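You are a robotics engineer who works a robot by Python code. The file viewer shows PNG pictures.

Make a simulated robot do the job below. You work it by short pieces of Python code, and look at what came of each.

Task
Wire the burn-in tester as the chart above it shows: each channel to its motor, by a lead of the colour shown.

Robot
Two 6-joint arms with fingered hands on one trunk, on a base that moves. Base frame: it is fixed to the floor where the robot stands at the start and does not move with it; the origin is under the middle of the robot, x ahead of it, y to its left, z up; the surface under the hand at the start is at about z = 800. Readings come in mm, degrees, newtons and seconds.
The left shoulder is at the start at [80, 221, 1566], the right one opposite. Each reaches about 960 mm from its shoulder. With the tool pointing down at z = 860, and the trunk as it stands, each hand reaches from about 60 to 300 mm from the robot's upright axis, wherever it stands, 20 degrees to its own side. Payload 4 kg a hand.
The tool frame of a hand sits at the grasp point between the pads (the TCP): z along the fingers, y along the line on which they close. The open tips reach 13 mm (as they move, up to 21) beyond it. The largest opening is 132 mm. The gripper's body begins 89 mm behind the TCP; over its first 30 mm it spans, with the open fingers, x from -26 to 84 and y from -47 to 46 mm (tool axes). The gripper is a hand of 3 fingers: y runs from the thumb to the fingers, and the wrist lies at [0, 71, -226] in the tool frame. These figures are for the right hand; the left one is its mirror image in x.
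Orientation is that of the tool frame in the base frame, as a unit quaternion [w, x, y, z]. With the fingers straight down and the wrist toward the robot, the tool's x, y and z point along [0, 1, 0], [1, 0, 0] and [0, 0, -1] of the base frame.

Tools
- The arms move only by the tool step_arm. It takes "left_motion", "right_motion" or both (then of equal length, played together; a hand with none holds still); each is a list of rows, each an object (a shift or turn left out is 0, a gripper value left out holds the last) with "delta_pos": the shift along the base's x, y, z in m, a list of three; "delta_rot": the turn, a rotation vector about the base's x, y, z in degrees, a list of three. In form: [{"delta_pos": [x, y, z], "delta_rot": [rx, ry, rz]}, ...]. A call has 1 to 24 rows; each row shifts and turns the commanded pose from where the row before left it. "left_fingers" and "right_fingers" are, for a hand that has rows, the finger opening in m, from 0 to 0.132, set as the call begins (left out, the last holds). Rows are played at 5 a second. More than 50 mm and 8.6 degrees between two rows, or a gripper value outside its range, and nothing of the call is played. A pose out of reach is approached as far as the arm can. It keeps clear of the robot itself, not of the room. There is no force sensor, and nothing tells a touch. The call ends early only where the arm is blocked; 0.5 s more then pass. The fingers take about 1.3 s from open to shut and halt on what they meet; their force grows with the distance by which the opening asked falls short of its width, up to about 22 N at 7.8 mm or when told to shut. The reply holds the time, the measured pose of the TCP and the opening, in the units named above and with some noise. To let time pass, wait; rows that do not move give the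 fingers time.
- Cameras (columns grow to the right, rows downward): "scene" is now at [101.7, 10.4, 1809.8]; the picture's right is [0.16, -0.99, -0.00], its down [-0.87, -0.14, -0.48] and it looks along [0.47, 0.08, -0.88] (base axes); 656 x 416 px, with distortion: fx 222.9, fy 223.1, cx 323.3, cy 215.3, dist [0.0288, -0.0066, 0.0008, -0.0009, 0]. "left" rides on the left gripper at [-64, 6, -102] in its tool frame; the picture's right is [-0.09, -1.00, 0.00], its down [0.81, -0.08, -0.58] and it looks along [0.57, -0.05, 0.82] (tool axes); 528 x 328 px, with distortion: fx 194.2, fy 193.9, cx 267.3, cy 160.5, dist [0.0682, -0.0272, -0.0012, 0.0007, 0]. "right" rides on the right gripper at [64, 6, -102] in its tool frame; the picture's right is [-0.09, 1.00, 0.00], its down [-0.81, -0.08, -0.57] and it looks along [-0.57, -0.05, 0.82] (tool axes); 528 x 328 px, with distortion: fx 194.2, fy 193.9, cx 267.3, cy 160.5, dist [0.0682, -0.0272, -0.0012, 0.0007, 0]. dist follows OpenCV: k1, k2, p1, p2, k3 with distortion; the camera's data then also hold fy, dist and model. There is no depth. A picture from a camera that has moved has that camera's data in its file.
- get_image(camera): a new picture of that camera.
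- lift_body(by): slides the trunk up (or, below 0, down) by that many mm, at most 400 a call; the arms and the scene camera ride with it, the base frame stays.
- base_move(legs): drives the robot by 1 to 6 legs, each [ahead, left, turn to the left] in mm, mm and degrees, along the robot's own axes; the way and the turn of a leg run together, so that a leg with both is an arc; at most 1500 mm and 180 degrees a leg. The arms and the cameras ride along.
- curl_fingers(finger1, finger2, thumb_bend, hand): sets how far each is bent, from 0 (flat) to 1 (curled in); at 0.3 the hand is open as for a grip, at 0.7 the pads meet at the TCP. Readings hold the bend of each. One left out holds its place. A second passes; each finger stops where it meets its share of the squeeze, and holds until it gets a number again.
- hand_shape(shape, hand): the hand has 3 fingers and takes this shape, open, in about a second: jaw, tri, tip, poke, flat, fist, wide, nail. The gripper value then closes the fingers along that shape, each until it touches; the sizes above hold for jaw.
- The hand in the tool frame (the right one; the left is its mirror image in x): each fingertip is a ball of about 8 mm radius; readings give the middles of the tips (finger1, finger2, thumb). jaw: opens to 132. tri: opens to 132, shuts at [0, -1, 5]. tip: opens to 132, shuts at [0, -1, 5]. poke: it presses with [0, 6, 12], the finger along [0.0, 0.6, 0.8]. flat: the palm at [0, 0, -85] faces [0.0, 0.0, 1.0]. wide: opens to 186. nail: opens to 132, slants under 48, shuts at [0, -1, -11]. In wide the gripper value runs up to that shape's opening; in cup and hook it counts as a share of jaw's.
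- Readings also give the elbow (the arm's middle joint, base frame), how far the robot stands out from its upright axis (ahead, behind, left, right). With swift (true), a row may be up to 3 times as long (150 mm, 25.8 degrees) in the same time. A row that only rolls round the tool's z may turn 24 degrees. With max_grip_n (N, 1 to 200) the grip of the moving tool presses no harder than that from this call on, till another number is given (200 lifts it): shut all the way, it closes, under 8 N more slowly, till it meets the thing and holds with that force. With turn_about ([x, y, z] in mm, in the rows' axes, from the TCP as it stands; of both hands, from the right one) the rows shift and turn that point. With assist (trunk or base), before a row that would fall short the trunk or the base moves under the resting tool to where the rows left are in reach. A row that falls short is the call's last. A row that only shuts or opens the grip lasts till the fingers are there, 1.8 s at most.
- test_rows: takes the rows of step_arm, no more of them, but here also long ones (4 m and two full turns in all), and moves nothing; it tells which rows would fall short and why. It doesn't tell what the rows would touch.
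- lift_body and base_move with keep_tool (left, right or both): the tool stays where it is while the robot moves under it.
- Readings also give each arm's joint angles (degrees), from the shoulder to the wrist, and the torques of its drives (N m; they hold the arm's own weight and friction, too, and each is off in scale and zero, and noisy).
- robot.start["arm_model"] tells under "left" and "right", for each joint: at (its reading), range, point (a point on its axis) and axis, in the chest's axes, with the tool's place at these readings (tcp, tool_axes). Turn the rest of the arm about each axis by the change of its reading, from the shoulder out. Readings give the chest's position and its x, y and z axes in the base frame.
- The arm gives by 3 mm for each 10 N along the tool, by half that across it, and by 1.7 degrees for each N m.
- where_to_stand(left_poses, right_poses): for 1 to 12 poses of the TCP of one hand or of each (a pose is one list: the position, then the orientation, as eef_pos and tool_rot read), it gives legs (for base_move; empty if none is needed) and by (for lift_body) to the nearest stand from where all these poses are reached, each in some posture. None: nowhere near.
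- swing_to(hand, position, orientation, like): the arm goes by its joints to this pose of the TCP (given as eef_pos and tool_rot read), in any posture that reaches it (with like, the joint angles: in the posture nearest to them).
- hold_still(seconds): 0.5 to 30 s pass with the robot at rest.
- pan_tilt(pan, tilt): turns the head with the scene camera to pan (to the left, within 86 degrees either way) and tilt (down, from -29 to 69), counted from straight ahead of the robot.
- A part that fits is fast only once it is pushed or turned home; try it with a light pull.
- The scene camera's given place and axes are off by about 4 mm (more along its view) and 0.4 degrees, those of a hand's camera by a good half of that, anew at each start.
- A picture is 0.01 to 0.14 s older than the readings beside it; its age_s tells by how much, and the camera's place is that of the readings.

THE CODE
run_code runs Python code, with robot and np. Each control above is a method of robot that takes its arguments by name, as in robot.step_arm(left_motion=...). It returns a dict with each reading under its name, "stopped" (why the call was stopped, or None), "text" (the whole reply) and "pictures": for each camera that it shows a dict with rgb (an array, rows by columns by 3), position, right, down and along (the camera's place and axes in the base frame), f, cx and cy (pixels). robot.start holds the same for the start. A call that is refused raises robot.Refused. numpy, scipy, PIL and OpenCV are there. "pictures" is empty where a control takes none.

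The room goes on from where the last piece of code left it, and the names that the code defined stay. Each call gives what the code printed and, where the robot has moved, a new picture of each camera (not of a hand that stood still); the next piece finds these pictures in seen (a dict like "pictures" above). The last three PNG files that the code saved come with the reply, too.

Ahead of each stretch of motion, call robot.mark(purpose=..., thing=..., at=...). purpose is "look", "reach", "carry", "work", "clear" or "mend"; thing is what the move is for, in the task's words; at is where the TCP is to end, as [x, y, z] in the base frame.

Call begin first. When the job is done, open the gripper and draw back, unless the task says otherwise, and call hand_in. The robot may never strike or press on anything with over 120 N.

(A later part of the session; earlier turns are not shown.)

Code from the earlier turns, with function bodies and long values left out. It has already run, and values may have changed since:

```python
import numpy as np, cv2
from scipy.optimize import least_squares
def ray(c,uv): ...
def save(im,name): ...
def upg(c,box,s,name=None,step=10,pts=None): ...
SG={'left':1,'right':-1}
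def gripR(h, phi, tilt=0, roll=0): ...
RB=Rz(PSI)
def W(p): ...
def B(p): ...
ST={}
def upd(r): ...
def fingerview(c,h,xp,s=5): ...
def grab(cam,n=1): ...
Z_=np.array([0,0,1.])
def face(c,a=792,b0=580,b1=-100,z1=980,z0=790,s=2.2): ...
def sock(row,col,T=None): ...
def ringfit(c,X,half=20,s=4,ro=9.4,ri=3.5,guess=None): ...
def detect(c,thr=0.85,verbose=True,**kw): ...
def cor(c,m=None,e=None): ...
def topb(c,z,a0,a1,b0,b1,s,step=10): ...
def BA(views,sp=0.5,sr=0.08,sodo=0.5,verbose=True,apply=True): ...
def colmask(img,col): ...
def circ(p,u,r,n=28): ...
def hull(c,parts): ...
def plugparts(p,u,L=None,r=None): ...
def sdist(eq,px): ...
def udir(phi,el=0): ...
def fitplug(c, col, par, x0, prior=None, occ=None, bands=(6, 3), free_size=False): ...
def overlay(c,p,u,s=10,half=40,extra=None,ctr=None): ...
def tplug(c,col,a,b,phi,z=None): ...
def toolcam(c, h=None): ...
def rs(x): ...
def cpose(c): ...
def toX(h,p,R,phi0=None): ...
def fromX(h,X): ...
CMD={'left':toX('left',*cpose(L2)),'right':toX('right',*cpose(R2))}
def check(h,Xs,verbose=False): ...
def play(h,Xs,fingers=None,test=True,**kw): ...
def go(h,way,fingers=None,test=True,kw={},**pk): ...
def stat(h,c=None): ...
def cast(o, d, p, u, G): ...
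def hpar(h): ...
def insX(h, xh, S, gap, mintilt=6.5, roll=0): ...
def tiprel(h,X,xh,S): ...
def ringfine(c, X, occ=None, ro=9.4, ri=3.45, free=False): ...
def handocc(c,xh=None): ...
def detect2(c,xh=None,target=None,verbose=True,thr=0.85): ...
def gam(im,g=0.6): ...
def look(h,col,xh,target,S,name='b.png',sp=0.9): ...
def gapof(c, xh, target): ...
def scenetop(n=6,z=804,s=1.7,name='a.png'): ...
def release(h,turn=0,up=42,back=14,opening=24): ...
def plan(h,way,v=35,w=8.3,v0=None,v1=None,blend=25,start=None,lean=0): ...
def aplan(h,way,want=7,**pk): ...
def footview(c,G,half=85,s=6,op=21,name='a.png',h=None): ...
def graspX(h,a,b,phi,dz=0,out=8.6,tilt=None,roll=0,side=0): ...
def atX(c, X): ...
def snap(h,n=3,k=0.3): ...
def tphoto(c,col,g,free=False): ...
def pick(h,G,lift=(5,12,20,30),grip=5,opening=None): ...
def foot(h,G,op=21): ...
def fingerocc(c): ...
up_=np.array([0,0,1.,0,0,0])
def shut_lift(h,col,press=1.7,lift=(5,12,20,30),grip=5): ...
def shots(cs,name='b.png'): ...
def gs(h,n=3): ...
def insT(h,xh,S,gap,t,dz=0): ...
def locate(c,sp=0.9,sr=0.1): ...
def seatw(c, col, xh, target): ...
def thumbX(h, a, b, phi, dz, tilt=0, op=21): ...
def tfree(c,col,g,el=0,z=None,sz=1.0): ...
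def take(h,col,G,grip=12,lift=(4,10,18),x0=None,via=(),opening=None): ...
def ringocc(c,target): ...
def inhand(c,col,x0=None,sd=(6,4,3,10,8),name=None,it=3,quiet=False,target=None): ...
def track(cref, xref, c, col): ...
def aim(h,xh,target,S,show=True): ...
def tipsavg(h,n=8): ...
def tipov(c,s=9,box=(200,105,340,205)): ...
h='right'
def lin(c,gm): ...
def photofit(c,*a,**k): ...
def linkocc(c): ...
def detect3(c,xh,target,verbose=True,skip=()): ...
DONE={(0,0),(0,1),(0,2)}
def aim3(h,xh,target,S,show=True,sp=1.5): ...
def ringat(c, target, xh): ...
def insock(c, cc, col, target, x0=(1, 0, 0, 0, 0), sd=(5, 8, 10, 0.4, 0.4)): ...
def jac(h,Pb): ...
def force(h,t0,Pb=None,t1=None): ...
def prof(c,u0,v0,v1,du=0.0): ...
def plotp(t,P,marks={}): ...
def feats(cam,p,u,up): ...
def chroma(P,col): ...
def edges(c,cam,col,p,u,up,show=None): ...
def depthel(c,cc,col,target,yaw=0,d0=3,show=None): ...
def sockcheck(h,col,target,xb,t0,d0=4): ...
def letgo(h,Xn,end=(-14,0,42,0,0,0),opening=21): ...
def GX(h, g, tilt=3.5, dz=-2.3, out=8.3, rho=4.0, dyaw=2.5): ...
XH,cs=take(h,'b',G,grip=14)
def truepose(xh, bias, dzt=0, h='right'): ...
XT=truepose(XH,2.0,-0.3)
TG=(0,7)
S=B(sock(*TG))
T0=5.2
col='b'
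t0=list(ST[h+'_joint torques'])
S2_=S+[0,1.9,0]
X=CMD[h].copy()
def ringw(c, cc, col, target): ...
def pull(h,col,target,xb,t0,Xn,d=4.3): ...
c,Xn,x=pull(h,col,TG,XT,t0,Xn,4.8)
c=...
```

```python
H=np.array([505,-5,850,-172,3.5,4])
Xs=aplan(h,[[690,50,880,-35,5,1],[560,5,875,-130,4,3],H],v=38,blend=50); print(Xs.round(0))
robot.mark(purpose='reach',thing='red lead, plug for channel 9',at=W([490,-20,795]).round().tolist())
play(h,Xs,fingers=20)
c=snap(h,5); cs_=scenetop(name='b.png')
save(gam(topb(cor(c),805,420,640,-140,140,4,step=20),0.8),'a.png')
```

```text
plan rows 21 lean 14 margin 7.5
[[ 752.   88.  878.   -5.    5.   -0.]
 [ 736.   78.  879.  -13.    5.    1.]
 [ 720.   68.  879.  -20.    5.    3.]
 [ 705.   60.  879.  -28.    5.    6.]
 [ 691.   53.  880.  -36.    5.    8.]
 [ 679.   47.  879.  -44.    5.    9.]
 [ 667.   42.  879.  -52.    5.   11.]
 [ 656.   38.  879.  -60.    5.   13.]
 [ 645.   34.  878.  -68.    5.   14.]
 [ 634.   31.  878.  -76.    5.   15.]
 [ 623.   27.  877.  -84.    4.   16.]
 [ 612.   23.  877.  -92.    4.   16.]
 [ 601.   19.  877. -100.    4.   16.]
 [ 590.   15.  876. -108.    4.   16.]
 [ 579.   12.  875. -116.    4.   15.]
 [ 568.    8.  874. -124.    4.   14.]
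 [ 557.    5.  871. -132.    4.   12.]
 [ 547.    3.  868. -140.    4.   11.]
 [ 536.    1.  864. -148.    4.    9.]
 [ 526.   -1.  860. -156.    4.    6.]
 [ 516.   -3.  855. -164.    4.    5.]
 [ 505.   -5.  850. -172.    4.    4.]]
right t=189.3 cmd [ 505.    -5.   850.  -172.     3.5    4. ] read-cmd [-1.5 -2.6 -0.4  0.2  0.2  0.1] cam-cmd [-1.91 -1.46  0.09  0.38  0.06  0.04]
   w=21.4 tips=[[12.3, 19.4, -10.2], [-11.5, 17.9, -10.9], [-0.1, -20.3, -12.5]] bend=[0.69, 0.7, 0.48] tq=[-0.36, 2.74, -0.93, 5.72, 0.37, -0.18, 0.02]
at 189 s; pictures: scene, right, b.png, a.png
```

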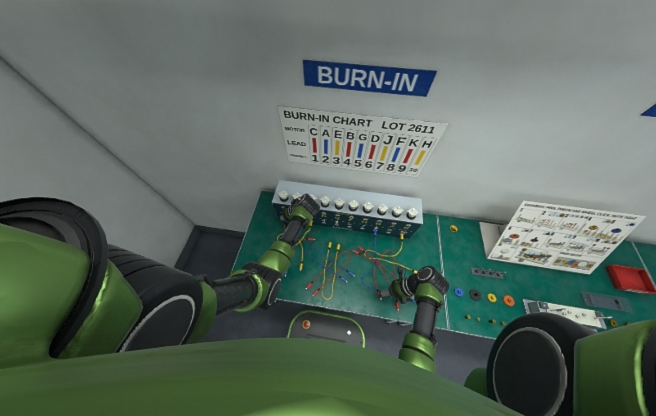

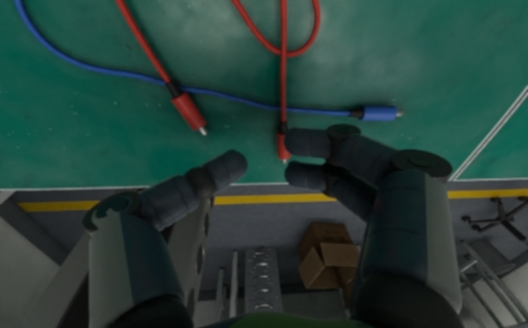

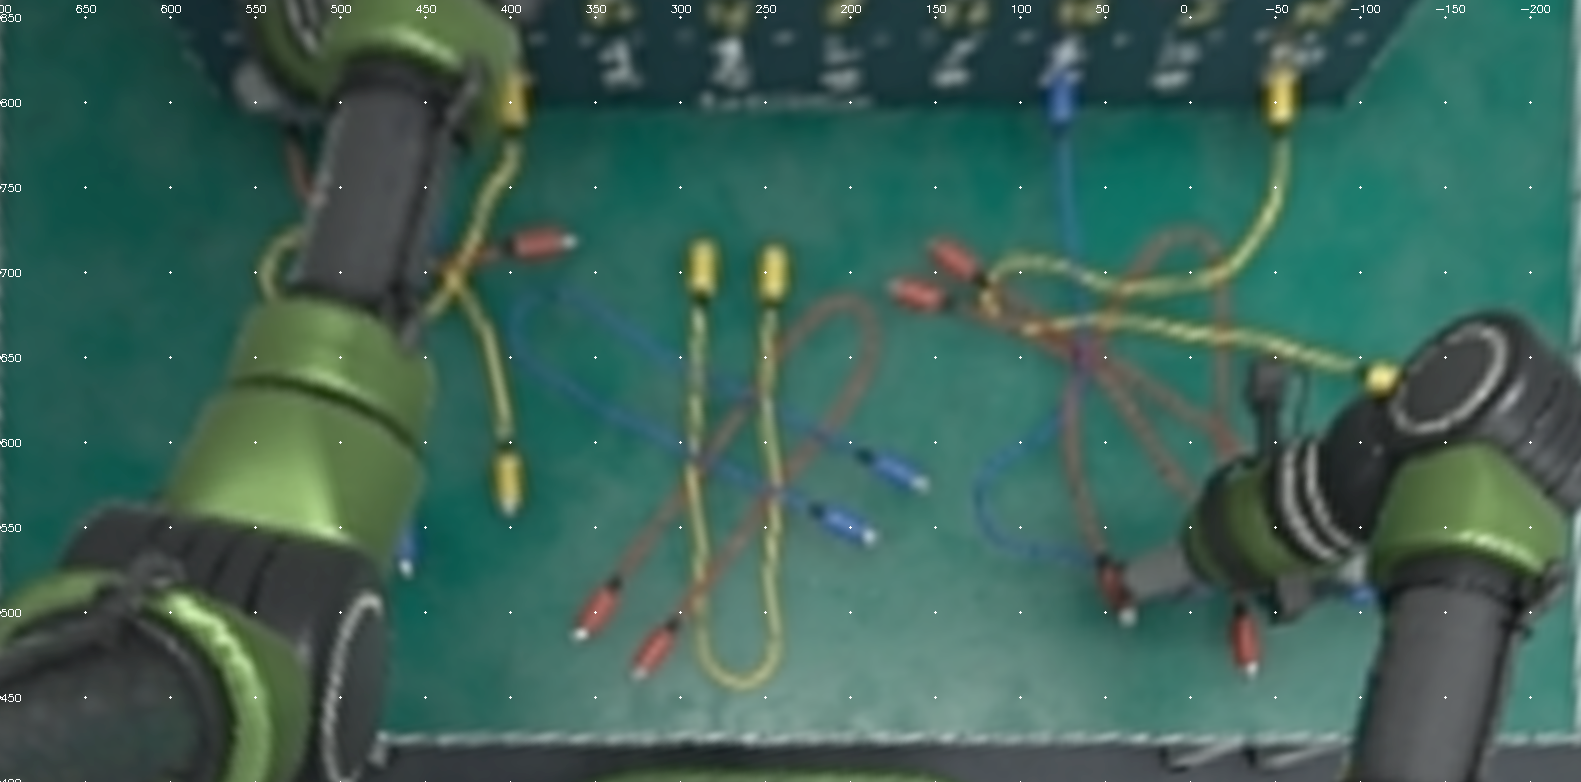

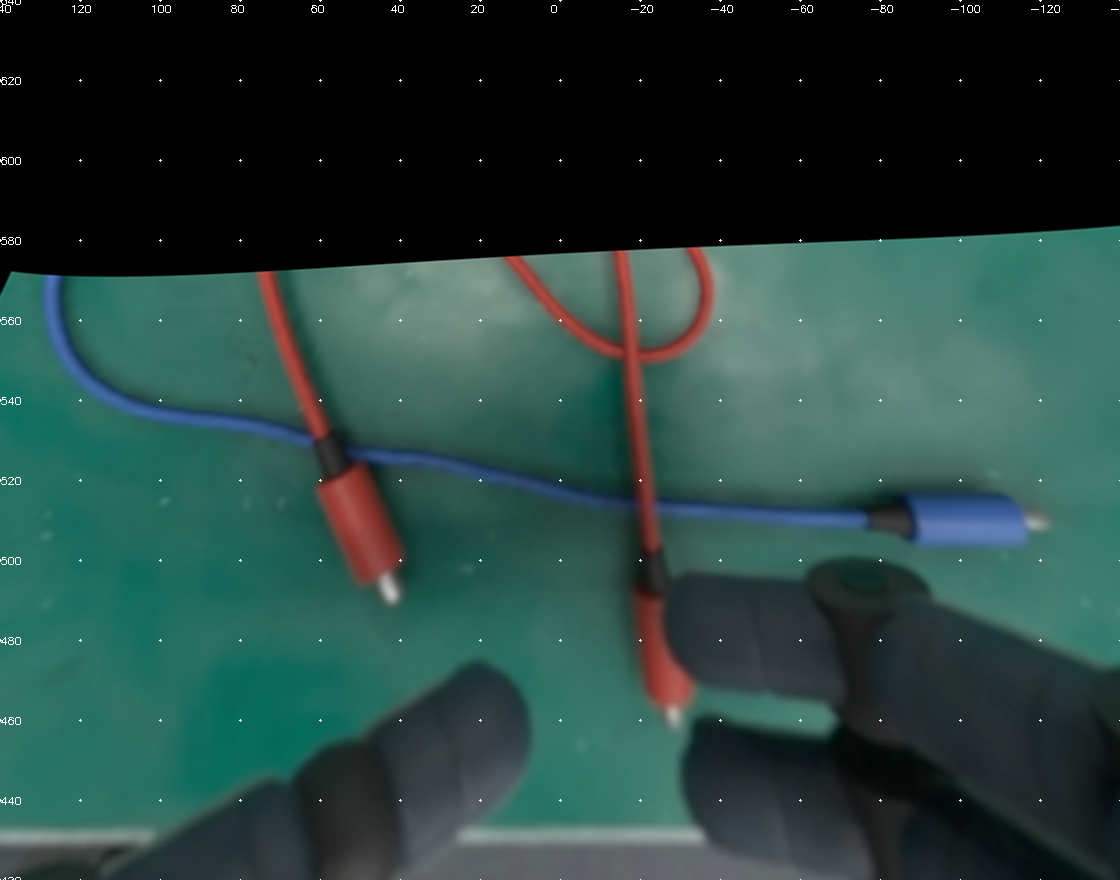

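```python
col='r'
g,im=tfree(c,col,[479,-25,-172]); G=GX(h,g,tilt=3,rho=3.5)
go(h,[G+up_*22],v=25)
c=snap(h,5); g,im=tfree(c,col,g[:3]); save(im,'b.png')
G=GX(h,g,tilt=3,rho=3.5); print(G); footview(c,G)
```

```text
on mat [ 480.84  -25.78 -173.37    1.15   -0.08] z 805.6 rms 6.0
right t=190.5 cmd [ 488.7  -25.8  816.3 -170.9    3.     3.5] read-cmd [ 0.4 -0.8  1.1 -0.5 -0.1 -0. ] cam-cmd [ 0.76 -0.59  0.46 -0.37 -0.1  -0.1 ]
   w=21.4 tips=[[12.3, 19.4, -10.2], [-11.5, 17.9, -10.9], [-0.1, -20.3, -12.5]] bend=[0.69, 0.7, 0.48] tq=[-0.81, 2.55, -0.66, 5.51, 0.29, -0.17, 0.11]
on mat [ 480.27  -25.49 -172.15    1.73    0.03] z 805.8 rms 3.4
[ 488.11  -25.33  794.33 -169.65    3.      3.5 ]
at 191 s; pictures: scene, right, b.png, a.png
```

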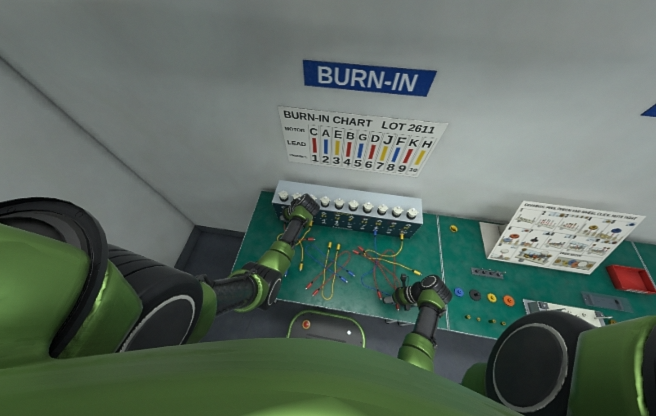

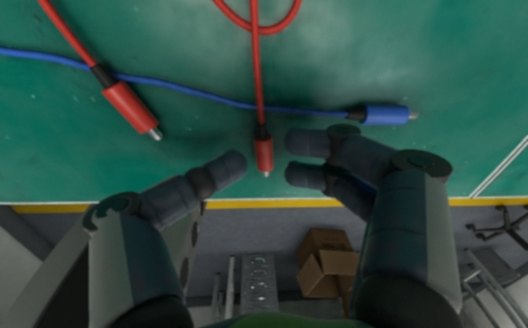

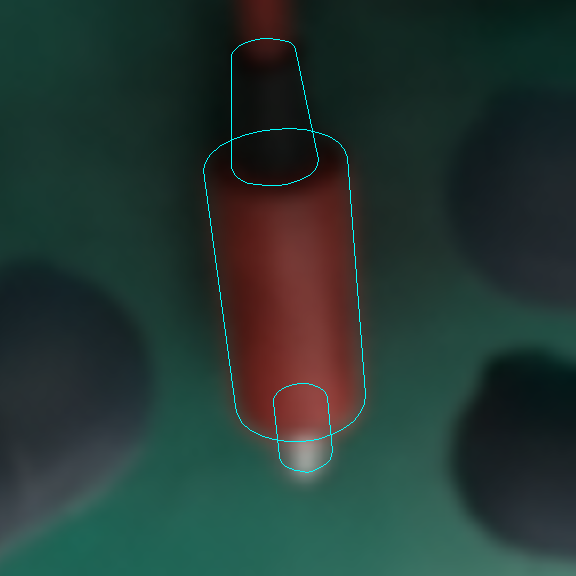

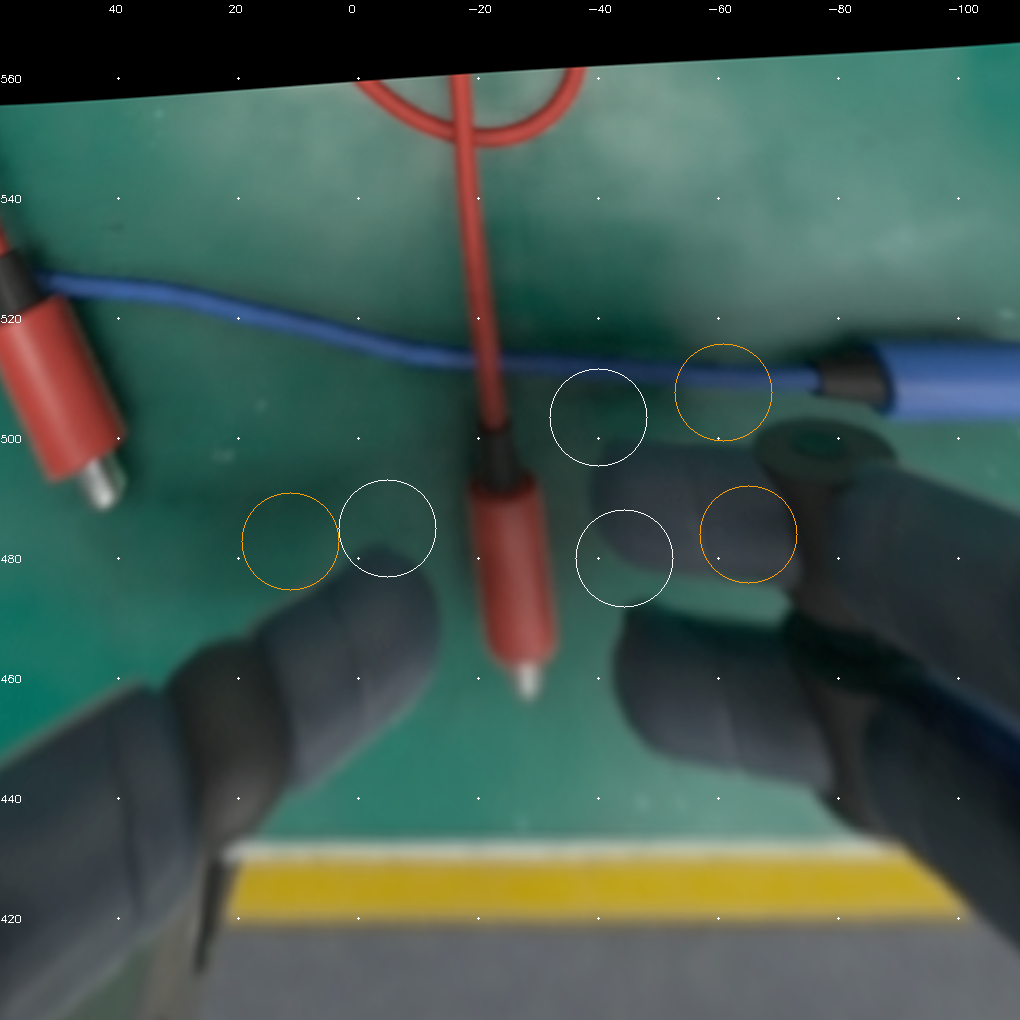

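```python
G=GX(h,g,tilt=3,rho=3.5,dyaw=-1.0,out=8.1); print(G)
XH,cs=take(h,col,G,grip=14)
```

```text
[ 487.91  -25.83  794.33 -173.15    3.      3.5 ]
right t=192.1 cmd [ 487.9  -25.8  794.3 -173.1    3.     3.5] read-cmd [-0.2  0.7  2.9 -0.1 -0.  -0.2] cam-cmd [ 0.59  0.55  3.16  0.05 -0.18 -0.28]
   w=20.1 tips=[[12.3, 19.4, -10.2], [-11.5, 17.9, -10.9], [-0.2, -17.2, -14.5]] bend=[0.69, 0.7, 0.49] tq=[-0.35, 2.89, -0.91, 3.56, -0.9, 1.28, -0.01]
right t=193.2 cmd [ 487.9  -25.8  794.3 -173.1    3.     3.5] read-cmd [ 0.6 -1.5  1.8 -0.1  0.   0.3] cam-cmd [-0.3  -0.42  1.99  0.08 -0.24  0.12]
   w=9.3 tips=[[11.3, 9.9, -12.8], [-11.6, 11.5, -11.8], [-0.1, -11.2, -14.6]] bend=[0.74, 0.73, 0.55] tq=[-0.9, 1.84, -0.9, 4.04, -0.05, 0.14, 0.1]
right t=194.5 cmd [ 487.9  -25.8  812.3 -173.1    3.     3.5] read-cmd [ 0.6 -1.6 -0.9 -0.1  0.   0.3] cam-cmd [-0.18 -1.17  0.33  0.06 -0.04  0.15]
   w=7.8 tips=[[12.2, 10.2, -11.6], [-11.6, 11.5, -11.8], [0.1, -11.2, -13.5]] bend=[0.74, 0.73, 0.55] tq=[-0.2, 2.67, -0.85, 5.76, 0.35, -0.3, 0.13]
inhand [ 8.02 -0.39 -9.03 -2.22  0.8 ] rms 2.7
inhand [ 7.51 -0.53 -8.86 -2.05  0.29] rms 3.0
at 195 s; pictures: scene, right, b.png
```

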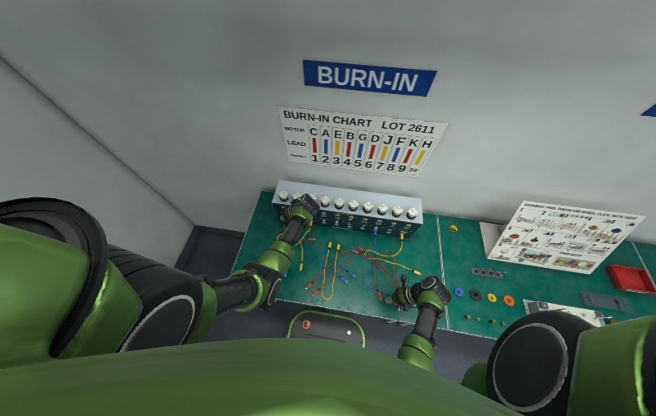

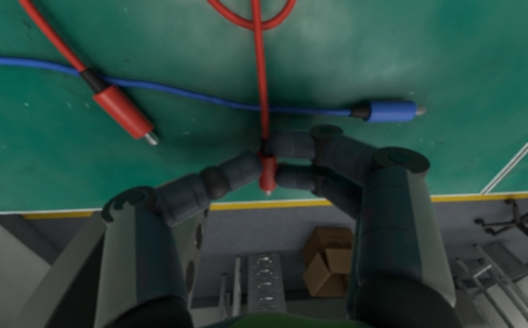

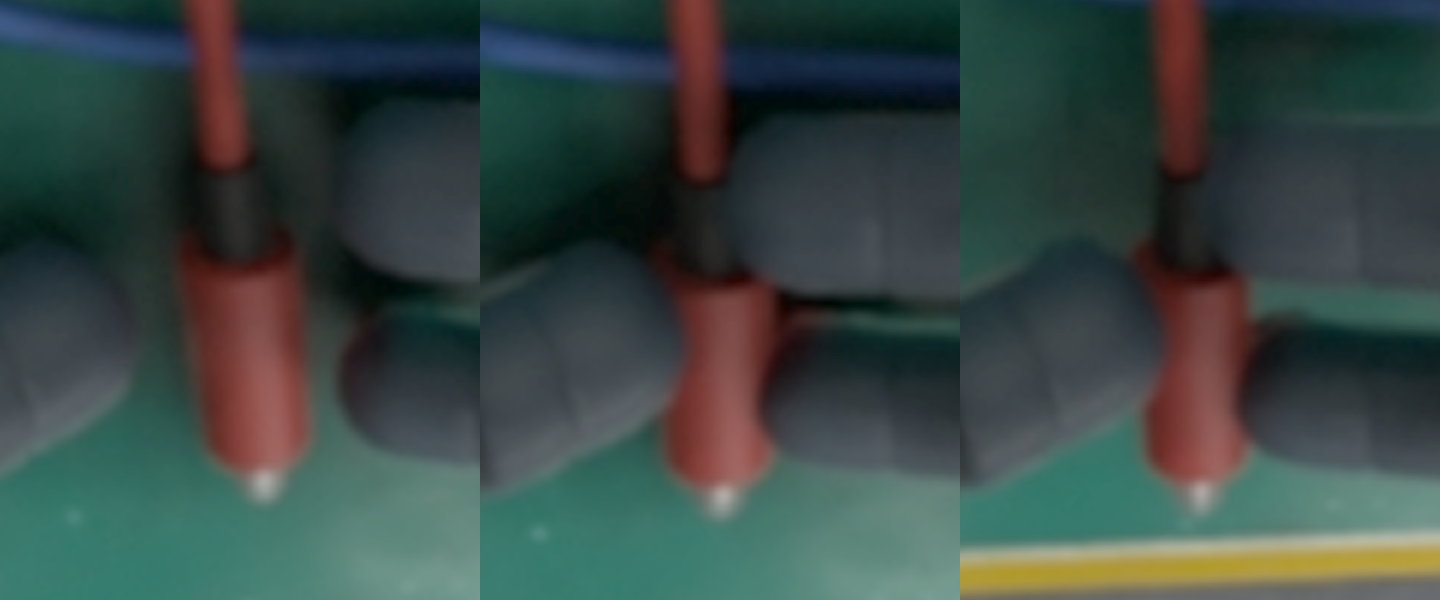

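```python
XT=truepose(XH,2.1,0.7); print(XT)
TG=(0,8); S=B(sock(*TG)); T0=3.3
F=insT(h,XT,S,6,T0,0.3)+[0.3,-1.2,0.3,0,0,0]; print(F)
way=[[482,-42,826,-152,3,3],[490,-75,833,-110,3,3],[525,-98,836,-60,3,2],[585,-98,838,-12,3,1],[650,-62,838,12,3,0],[708,5,837,12,3,0],[738,24,832,F[3],T0,0],F]
Xs=aplan(h,way,v=30,blend=35); print(Xs.round(0))
robot.mark(purpose='carry',thing='red plug to channel 9',at=W(F[:3]).round().tolist())
play(h,Xs)
c,Xn=aim3(h,XT,TG,S); t0=list(ST[h+'_joint torques']); shots((cs[2],c),'a.png')
```

```text
[ 8.22 -0.59 -8.91 -2.05  2.39]
[760.1   24.9  830.43   2.16   3.3    0.  ]
plan rows 28 lean 8 margin 10.4
[[ 488.  -26.  812. -173.    3.    4.]
 [ 486.  -32.  818. -165.    3.    4.]
 [ 484.  -38.  823. -157.    3.    5.]
 [ 484.  -45.  826. -148.    3.    6.]
 [ 484.  -51.  828. -140.    3.    7.]
 [ 486.  -58.  829. -132.    3.    8.]
 [ 487.  -64.  831. -124.    3.    9.]
 [ 490.  -70.  832. -115.    3.   10.]
 [ 494.  -75.  833. -107.    3.   10.]
 [ 498.  -80.  834.  -99.    3.   11.]
 [ 504.  -84.  834.  -91.    3.   11.]
 [ 509.  -88.  835.  -82.    3.   10.]
 [ 515.  -91.  835.  -74.    3.   10.]
 [ 522.  -94.  836.  -66.    3.    9.]
 [ 530.  -97.  836.  -58.    3.    8.]
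 [ 539.  -98.  836.  -49.    3.    7.]
 [ 549.  -98.  837.  -41.    3.    6.]
 [ 559.  -98.  837.  -33.    3.    5.]
 [ 570.  -98.  837.  -25.    3.    4.]
 [ 582.  -95.  838.  -16.    3.    3.]
 [ 598.  -90.  838.   -8.    3.    2.]
 [ 618.  -80.  838.    0.    3.    1.]
 [ 642.  -65.  838.    8.    3.    0.]
 [ 664.  -45.  838.   12.    3.    0.]
 [ 684.  -22.  837.   12.    3.    0.]
 [ 705.   -0.  837.   11.    3.    0.]
 [ 728.   17.  834.    6.    3.    0.]
 [ 747.   24.  831.    2.    3.    0.]
 [ 760.   25.  830.    2.    3.    0.]]
right t=201.2 cmd [760.1  24.9 830.4   2.2   3.3   0. ] read-cmd [-0.6 -1.  -1.1  0.  -0.2  0. ] cam-cmd [ 0.24 -1.41  0.14  0.21 -0.23  0.05]
   w=7.7 tips=[[12.2, 10.2, -11.6], [-11.6, 11.5, -11.8], [0.1, -11.2, -13.5]] bend=[0.74, 0.73, 0.55] tq=[-0.55, 14.22, -0.86, 5.31, -0.48, 0.0, 0.09]
rings [(0, 7), (0, 9)] actual-cmd [-0.99 -0.63 -0.27  0.19 -0.24  0.1 ] tip [-6.64 -1.76  0.21] [0.3  0.66]
at 201 s; pictures: scene, right, b.png, a.png
```

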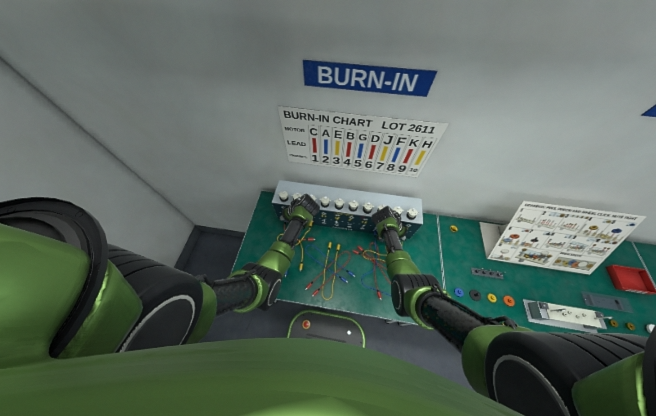

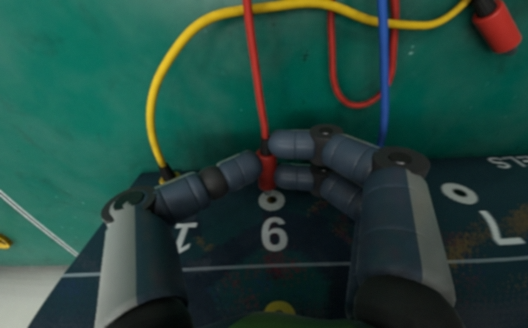

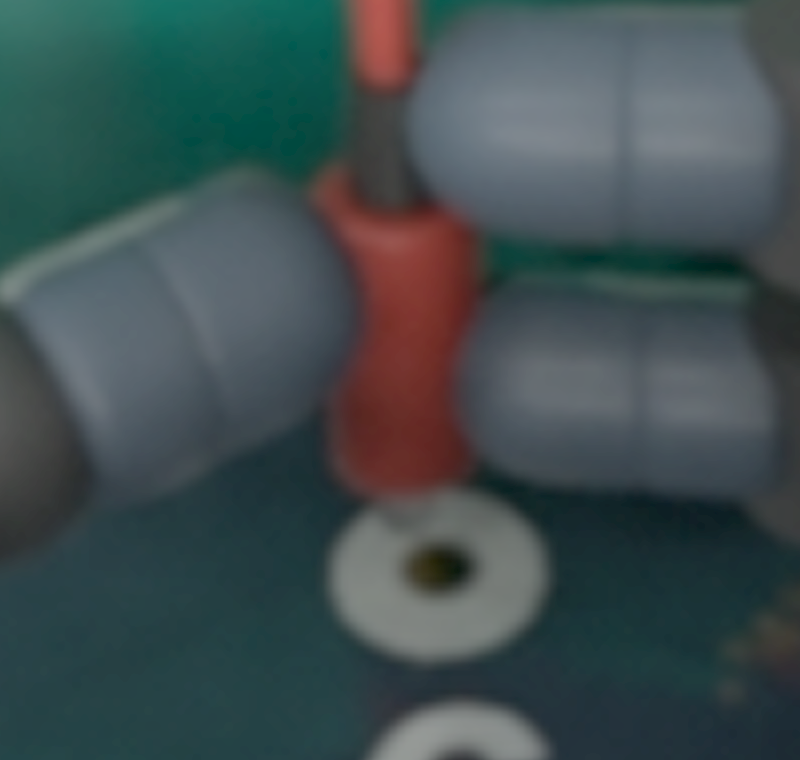

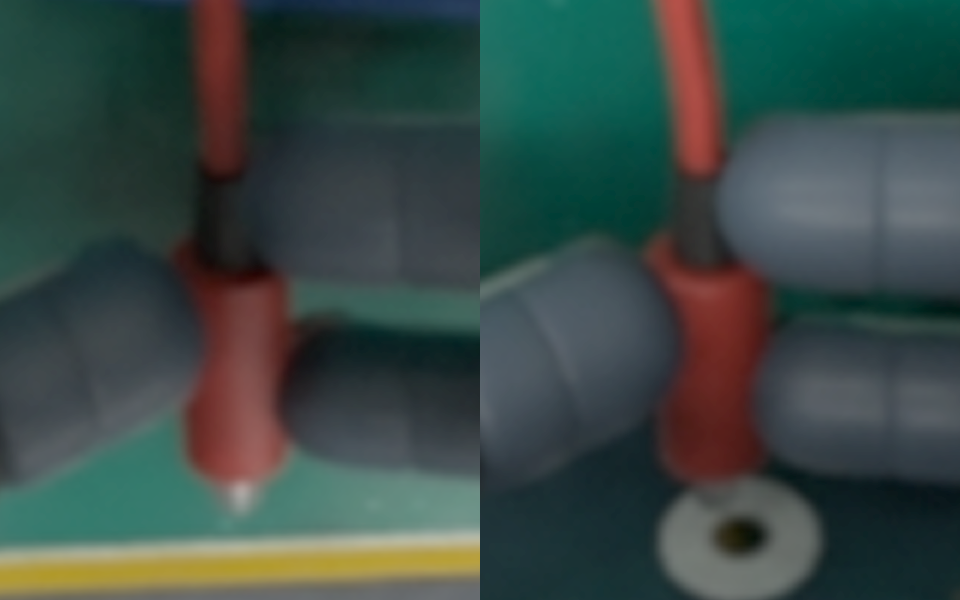

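```python
CMD[h]=np.r_[Xn[:3],CMD[h][3:]+0.8*(Xn-CMD[h])[3:]]
robot.mark(purpose='work',thing='red plug into channel 9',at=W(insT(h,XT,S,-8,T0)[:3]).round().tolist())
play(h,[CMD[h]]+[insT(h,XT,S+[0,b_,0],g_,T0,d_) for g_,b_,d_ in ((3,0.1,0.3),(1,0.1,0.3),(-1,0.2,0.4),(-4,0.7,1.0))],test=False)
c,Xn,x=sockcheck(h,col,TG,XT,t0,2); print(tiprel(h,Xn,XT,S)); shots((cs[2],c),'a.png')
```

```text
right t=202.6 cmd [769.8  26.8 830.8   2.2   3.3   0. ] read-cmd [ 0.5 -0.5 -0.7 -0.3  0.   0.2] cam-cmd [-0.32  0.5  -1.45 -0.16  0.03  0.12]
   w=2.9 tips=[[12.1, 4.1, -14.4], [-12.1, 11.2, -10.2], [-0.3, -8.5, -13.8]] bend=[0.77, 0.73, 0.58] tq=[-0.58, 16.62, -0.63, 6.46, -0.64, 0.4, 0.36]
rings [(0, 7), (0, 9)] actual [769.   26.7 830.2   1.9   3.3   0.2] -cmd [-0.8 -0.2 -0.6 -0.3  0.   0.2]
force by hand [2.2 0.1 1.2] resid [-0.   -0.23  0.08 -0.04  0.05 -0.06]
edges failed attempt to get argmin of an empty sequence
(array([3.21, 0.36, 0.37]), array([-0.17,  0.93]))
at 203 s; pictures: scene, right, b.png, a.png
```

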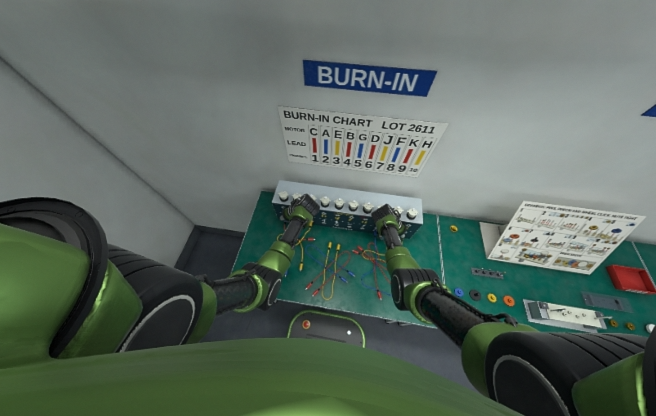

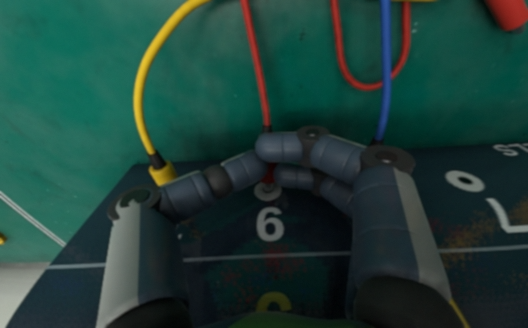

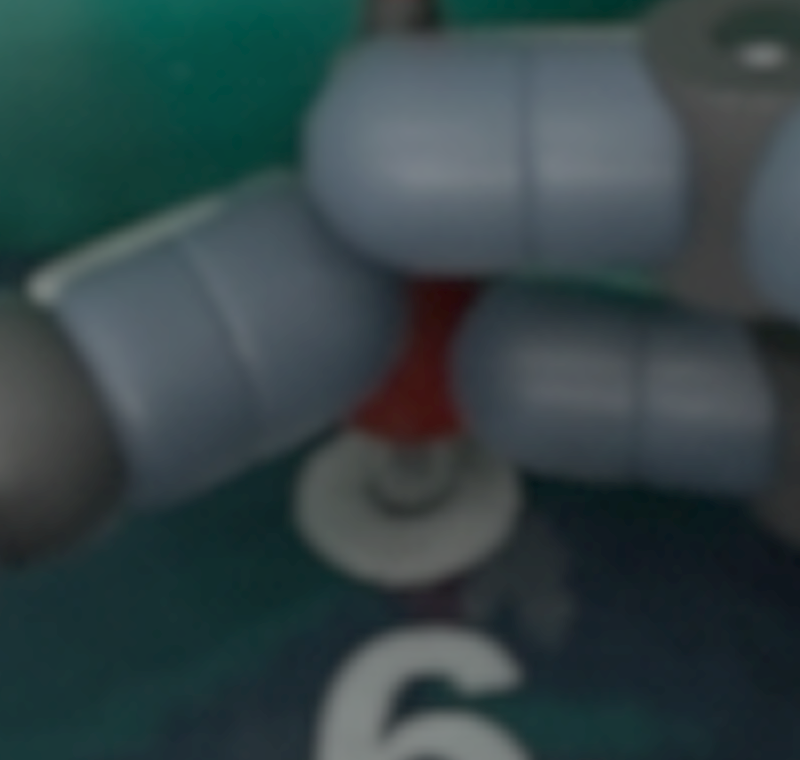

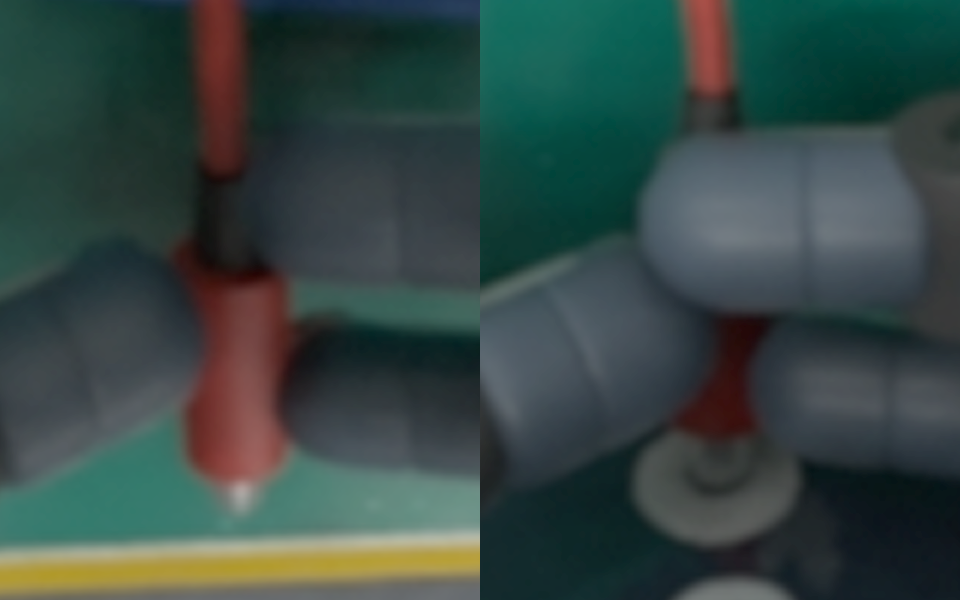

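```python
_,cc=locate(c,1.5,0.12)
t,P=prof(c,267,112,205,0.01); save(plotp(t,P),'a.png')
def mod(x):
    u=udir(0,x[1]); f=feats(cc,W(S+u*(x[0]-20.5)),RB@u,Z_); return np.array([f['relend'][1],f['front'][1]])
f=least_squares(lambda x:mod(x)-np.array([125.5+2.0,182.8+0.8]),[1,15]); print(f.x)
u=udir(0,f.x[1]); save(gam(overlay(cc,W(S+u*(f.x[0]-20.5)),RB@u,s=9,half=48),0.6),'b.png')
cs_=grab('scene',6); save(gam(upg(cs_,(340,200,450,310),9,step=0),0.8),'c.png')
```

```text
[ 0.44 18.03]
at 203 s; pictures: a.png, b.png, c.png
```

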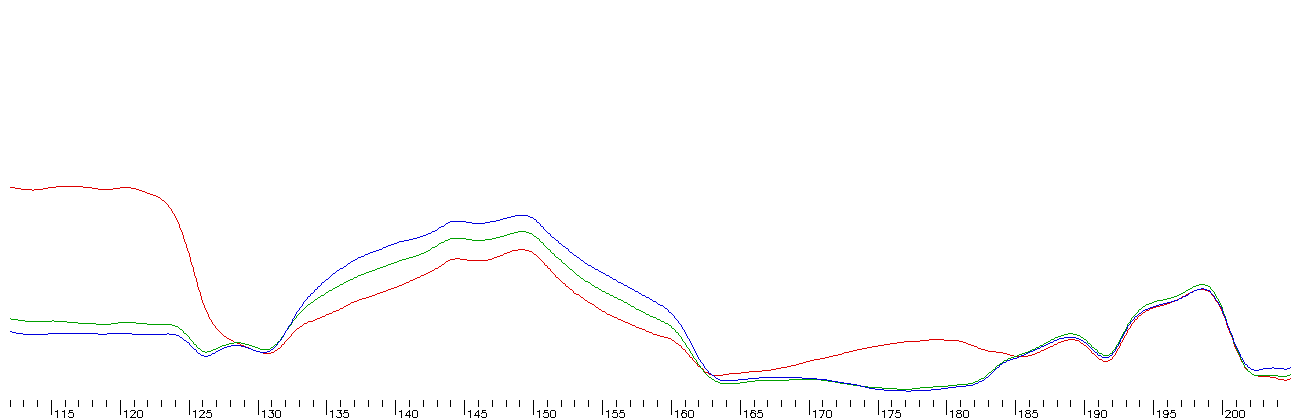

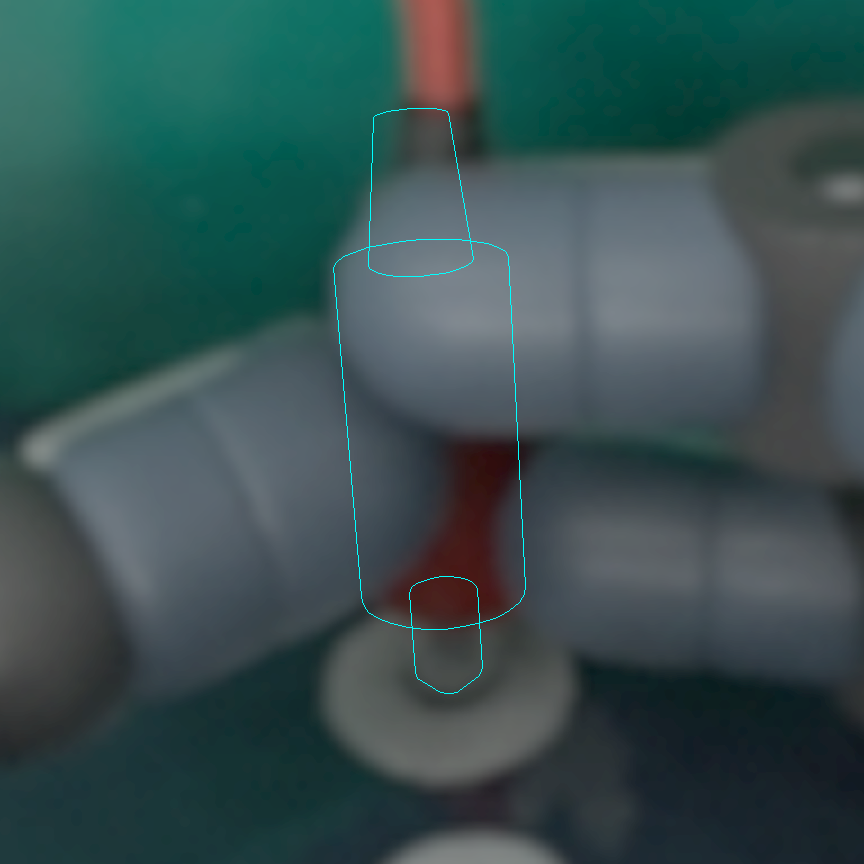

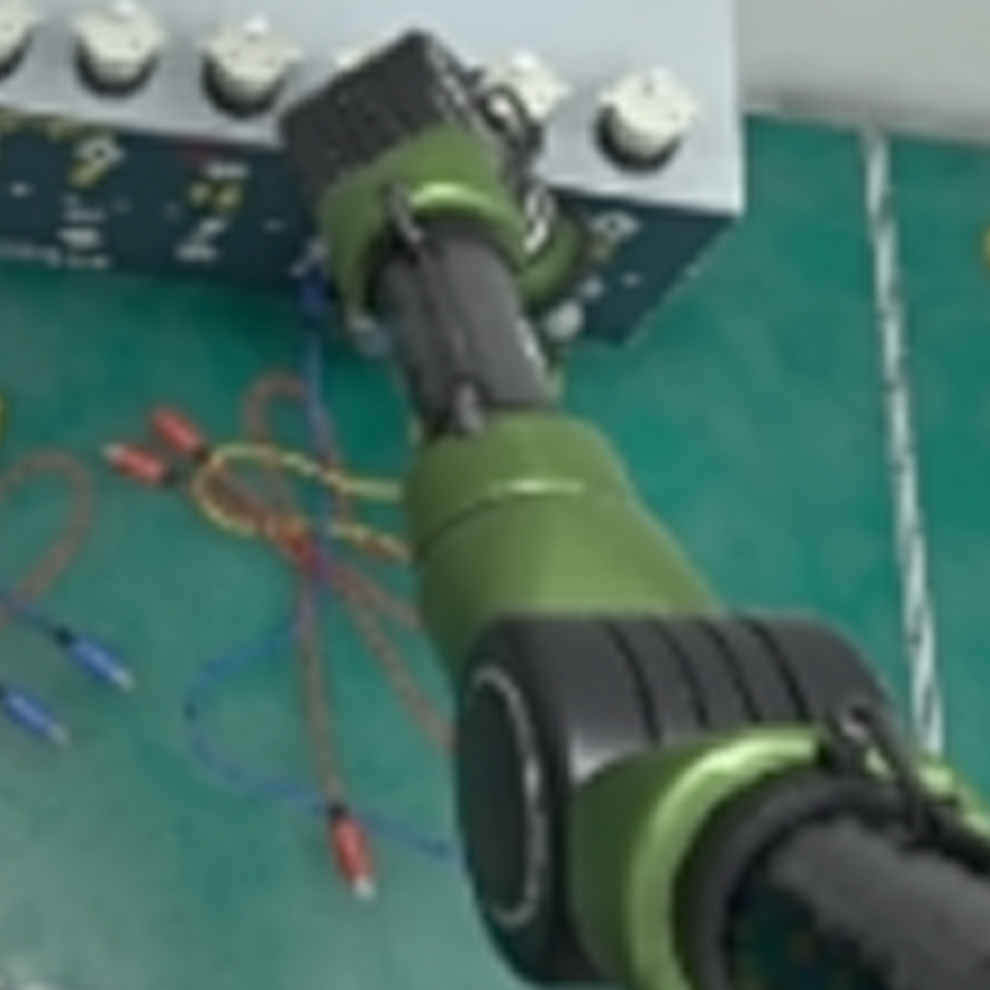

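```python
robot.mark(purpose='mend',thing='red plug at channel 9: grip it anew',at=W(CMD[h][:3]+[-2,0,-11]).round().tolist())
upd(robot.step_arm(right_motion=[{'delta_pos':[0,0,0]}],right_fingers=0.018,max_grip_n=200))
c=gs(h,5); save(gam(upg(c,(168,60,368,230),5,step=0),0.65),'b.png')
```

```text
right t=203.9 cmd [769.8  26.8 830.8   2.2   3.3   0. ] read-cmd [ 0.6 -2.1 -0.1 -0.3  0.3  0.2] cam-cmd [ 0.89 -0.56 -0.54 -0.31  0.2   0.09]
   w=18.1 tips=[[12.2, 15.7, -10.9], [-12.2, 17.1, -10.4], [-0.9, -17.5, -11.4]] bend=[0.71, 0.7, 0.5] tq=[-0.56, 14.62, -0.86, 5.36, -0.44, -0.08, 0.09]
at 204 s; pictures: scene, right, b.png
```

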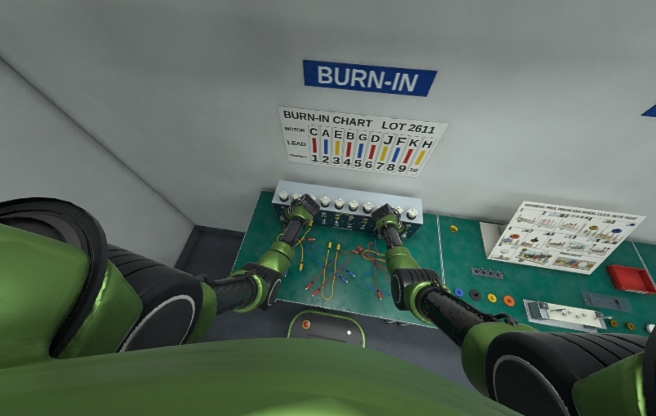

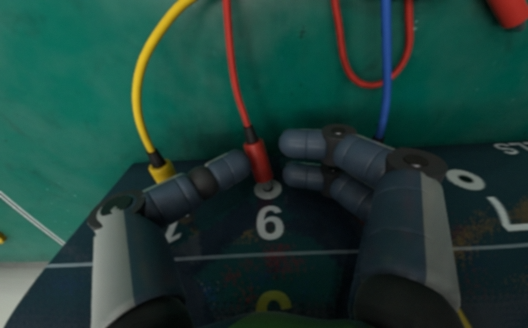

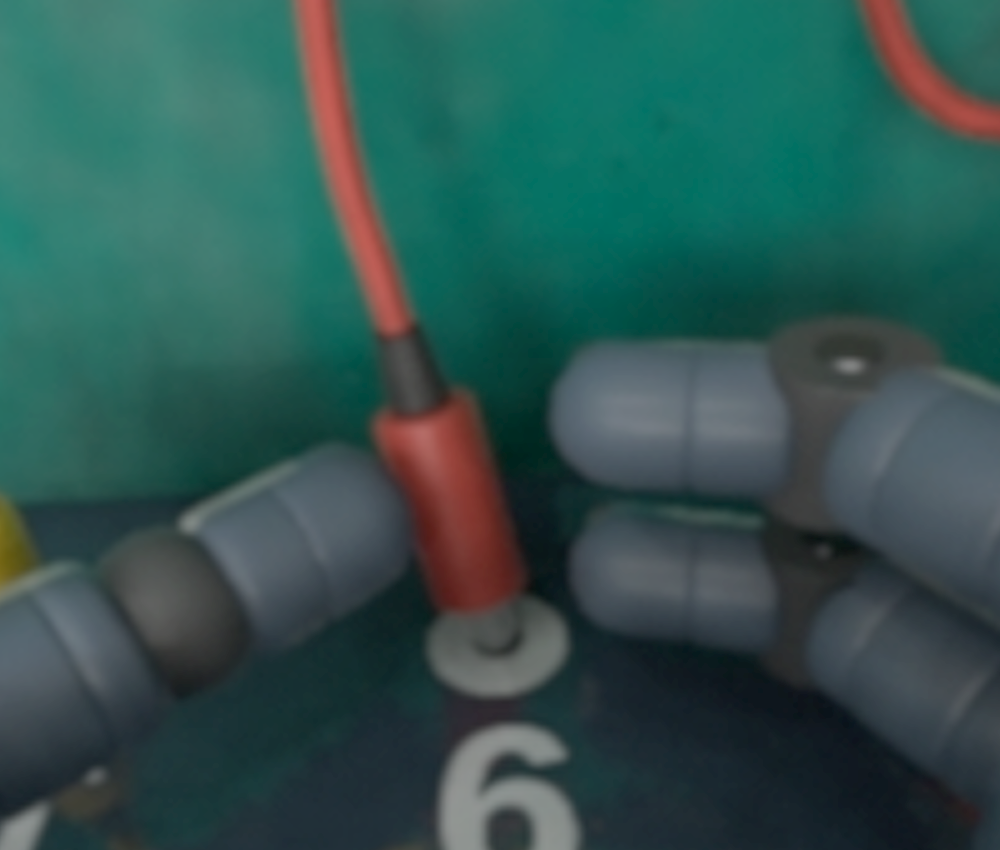

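```python
c=gs(h,8); xb=np.array([6,-5,-4,14,-12.])
o=ringat(c,TG,xb); detect3(c,xb,TG)
if not any((r,k)==TG for r,k,_ in c['det']): c['det'].append((*TG,o[0]))
Xn,cc=locate(c,1.5,0.12); print(Xn,Xn-CMD[h])
x,im=insock(c,cc,col,TG,x0=(0.5,15,16,0,0),sd=(2,8,10,.5,.5))
save(gam(im,0.6),'a.png')
print(depthel(c,cc,col,TG,x[1],0))
# finger joints from the picture, on the rear finger's side plane
tc=toolcam(c)
for nm,uv,xp in (('knuckle',(337,131),22),('joint2',(409,165),23),('thumb j2',(117,208),12)):
    d=ray(tc,np.array(uv,float)); d=d.ravel(); print(nm,(tc['position']+d*(xp-tc['position'][0])/d[0]).round(1))
```

```text
right t=203.9 cmd [769.8  26.8 830.8   2.2   3.3   0. ] read-cmd [ 0.6 -2.1 -0.1 -0.3  0.3  0.2] cam-cmd [ 0.89 -0.56 -0.54 -0.31  0.2   0.09]
   w=18.1 tips=[[12.2, 15.7, -10.9], [-12.2, 17.1, -10.4], [-0.9, -17.5, -11.4]] bend=[0.71, 0.7, 0.5] tq=[-0.56, 14.62, -0.86, 5.36, -0.44, -0.08, 0.09]
 ring 0 7 0.97 [-1.25  0.09] r [9.29 3.14] 0.97 1.0
 ring 0 9 0.77 [-0.4   0.49] r [9.24 3.37] 0.91 0.69
[769.91  26.74 830.61   1.8    3.5    0.17] [ 0.1  -0.09 -0.22 -0.36  0.2   0.17]
in socket: depth,yaw,el,db,dz [-0.27 13.81 19.38 -0.07 -0.07] rms 5.4
edges: depth 2.1 el 28.1 resid [-0.04  0.76 -0.76]
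[ 2.06 28.14]
knuckle [ 22.   34.7 -22.5]
joint2 [ 23.   48.6 -51.8]
thumb j2 [ 12.  -56.1 -51.3]
at 204 s; pictures: a.png
```

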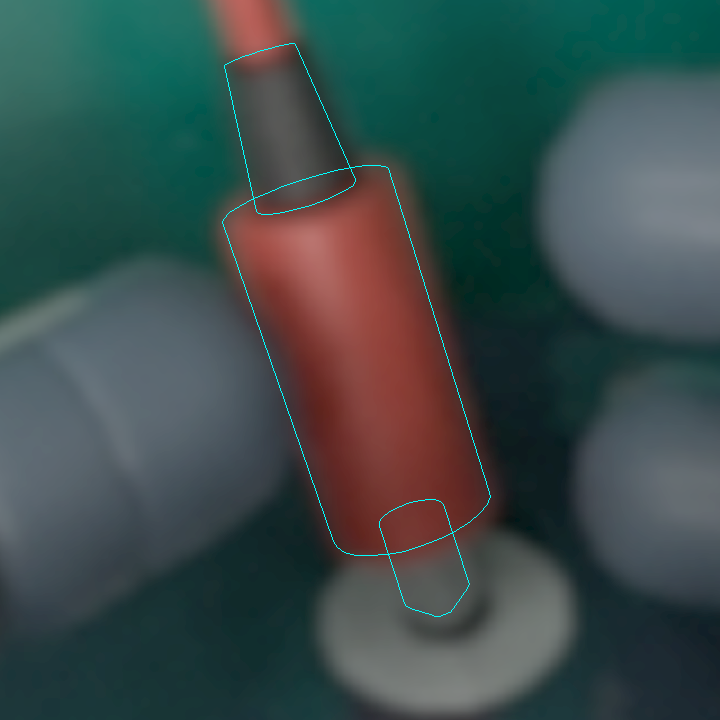

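```python
CMD[h]=np.r_[Xn[:3],CMD[h][3:]+0.8*(Xn-CMD[h])[3:]]
def airgrasp(h,ctr,yaw,el,dt=4.5,dyaw=4,out=8.8,roll=0,below=0.5):
    phi=yaw-SG[h]*dyaw; R=gripR(h,phi,el+dt,roll); mid=np.array(ctr)-udir(yaw,el)*out
    return np.r_[mid+R@np.array([0,0.6,11.7+below]),phi,el+dt,roll]
u=udir(14,22); ctr=S+u*(0.8-20.5); print(ctr)
Gs=airgrasp(h,ctr,14,22,dt=4,dyaw=3,roll=-6); print(Gs)
X=CMD[h]; M1=X+(Gs-X)*np.array([0.3,0.9,0.12,0.5,0.35,0.5]); M2=X+(Gs-X)*np.array([0.7,1,0.55,0.9,0.75,0.9])
for Y in (X,M1,M2,Gs):
    R=gripR(h,*Y[3:]); o_=[]
    for v,r_ in (([12,18,-10.6],7.7),([-12,18,-10.6],7.7),([0,-18.6,-12],8.7)):
        q=Y[:3]+R@np.array(v)-ctr; s_=np.clip(q@u,-25,12.5); o_.append(round(np.linalg.norm(q-u*s_)-r_-(6 if s_>-13 else 3.5),1))
    # thumb link against the plug in channel 10, finger links against channel 8
    lk=[]
    for (p0,p1,r_,tg) in (([0,-36,-27],[0,-57,-51],11.5,(0,9)),([-12,36,-22],[-12,50,-52],11.5,(0,7))):
        Q=np.array([Y[:3]+R@(np.array(p0)*(1-s)+np.array(p1)*s) for s in np.linspace(0,1,11)]); S_=B(sock(*tg)); lk.append(round(np.hypot(Q[:,1]-S_[1],Q[:,2]-S_[2]).min()-r_-6,1))
    print(Y.round(1),o_,lk)
Xs=plan(h,[M1,M2,Gs],v=8,w=6,v0=6,v1=4,blend=3); print(len(Xs))
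play(h,Xs,fingers=21)
c=gs(h,5); save(gam(upg(c,(168,60,368,230),5,step=0),0.65),'b.png')
```

```text
[776.28  21.44 832.14]
[773.64  20.5  817.88  17.    26.    -6.  ]
[769.9  26.7 830.6   1.9   3.5   0.1] [np.float64(16.1), np.float64(8.8), np.float64(2.7)] [np.float64(14.5), np.float64(10.9)]
[771.   21.1 829.1   9.4  11.3  -2.9] [np.float64(11.7), np.float64(6.0), np.float64(6.1)] [np.float64(11.0), np.float64(13.5)]
[772.5  20.5 823.6  15.5  20.4  -5.4] [np.float64(7.1), np.float64(5.9), np.float64(4.2)] [np.float64(7.4), np.float64(11.4)]
[773.6  20.5 817.9  17.   26.   -6. ] [np.float64(6.5), np.float64(5.9), np.float64(3.2)] [np.float64(2.6), np.float64(9.6)]
6
right t=205.5 cmd [773.6  20.5 817.9  17.   26.   -6. ] read-cmd [ 0.  -0.8 -0.8  0.1 -0.1  0.1] cam-cmd [ 0.78 -0.99  1.25  0.08 -0.08 -0.11]
   w=21.0 tips=[[12.1, 18.4, -9.3], [-12.3, 17.7, -9.3], [0.6, -19.9, -12.2]] bend=[0.69, 0.69, 0.48] tq=[-0.33, 9.62, -0.79, 6.12, -0.51, 0.12, 0.14]
at 205 s; pictures: scene, right, b.png
```

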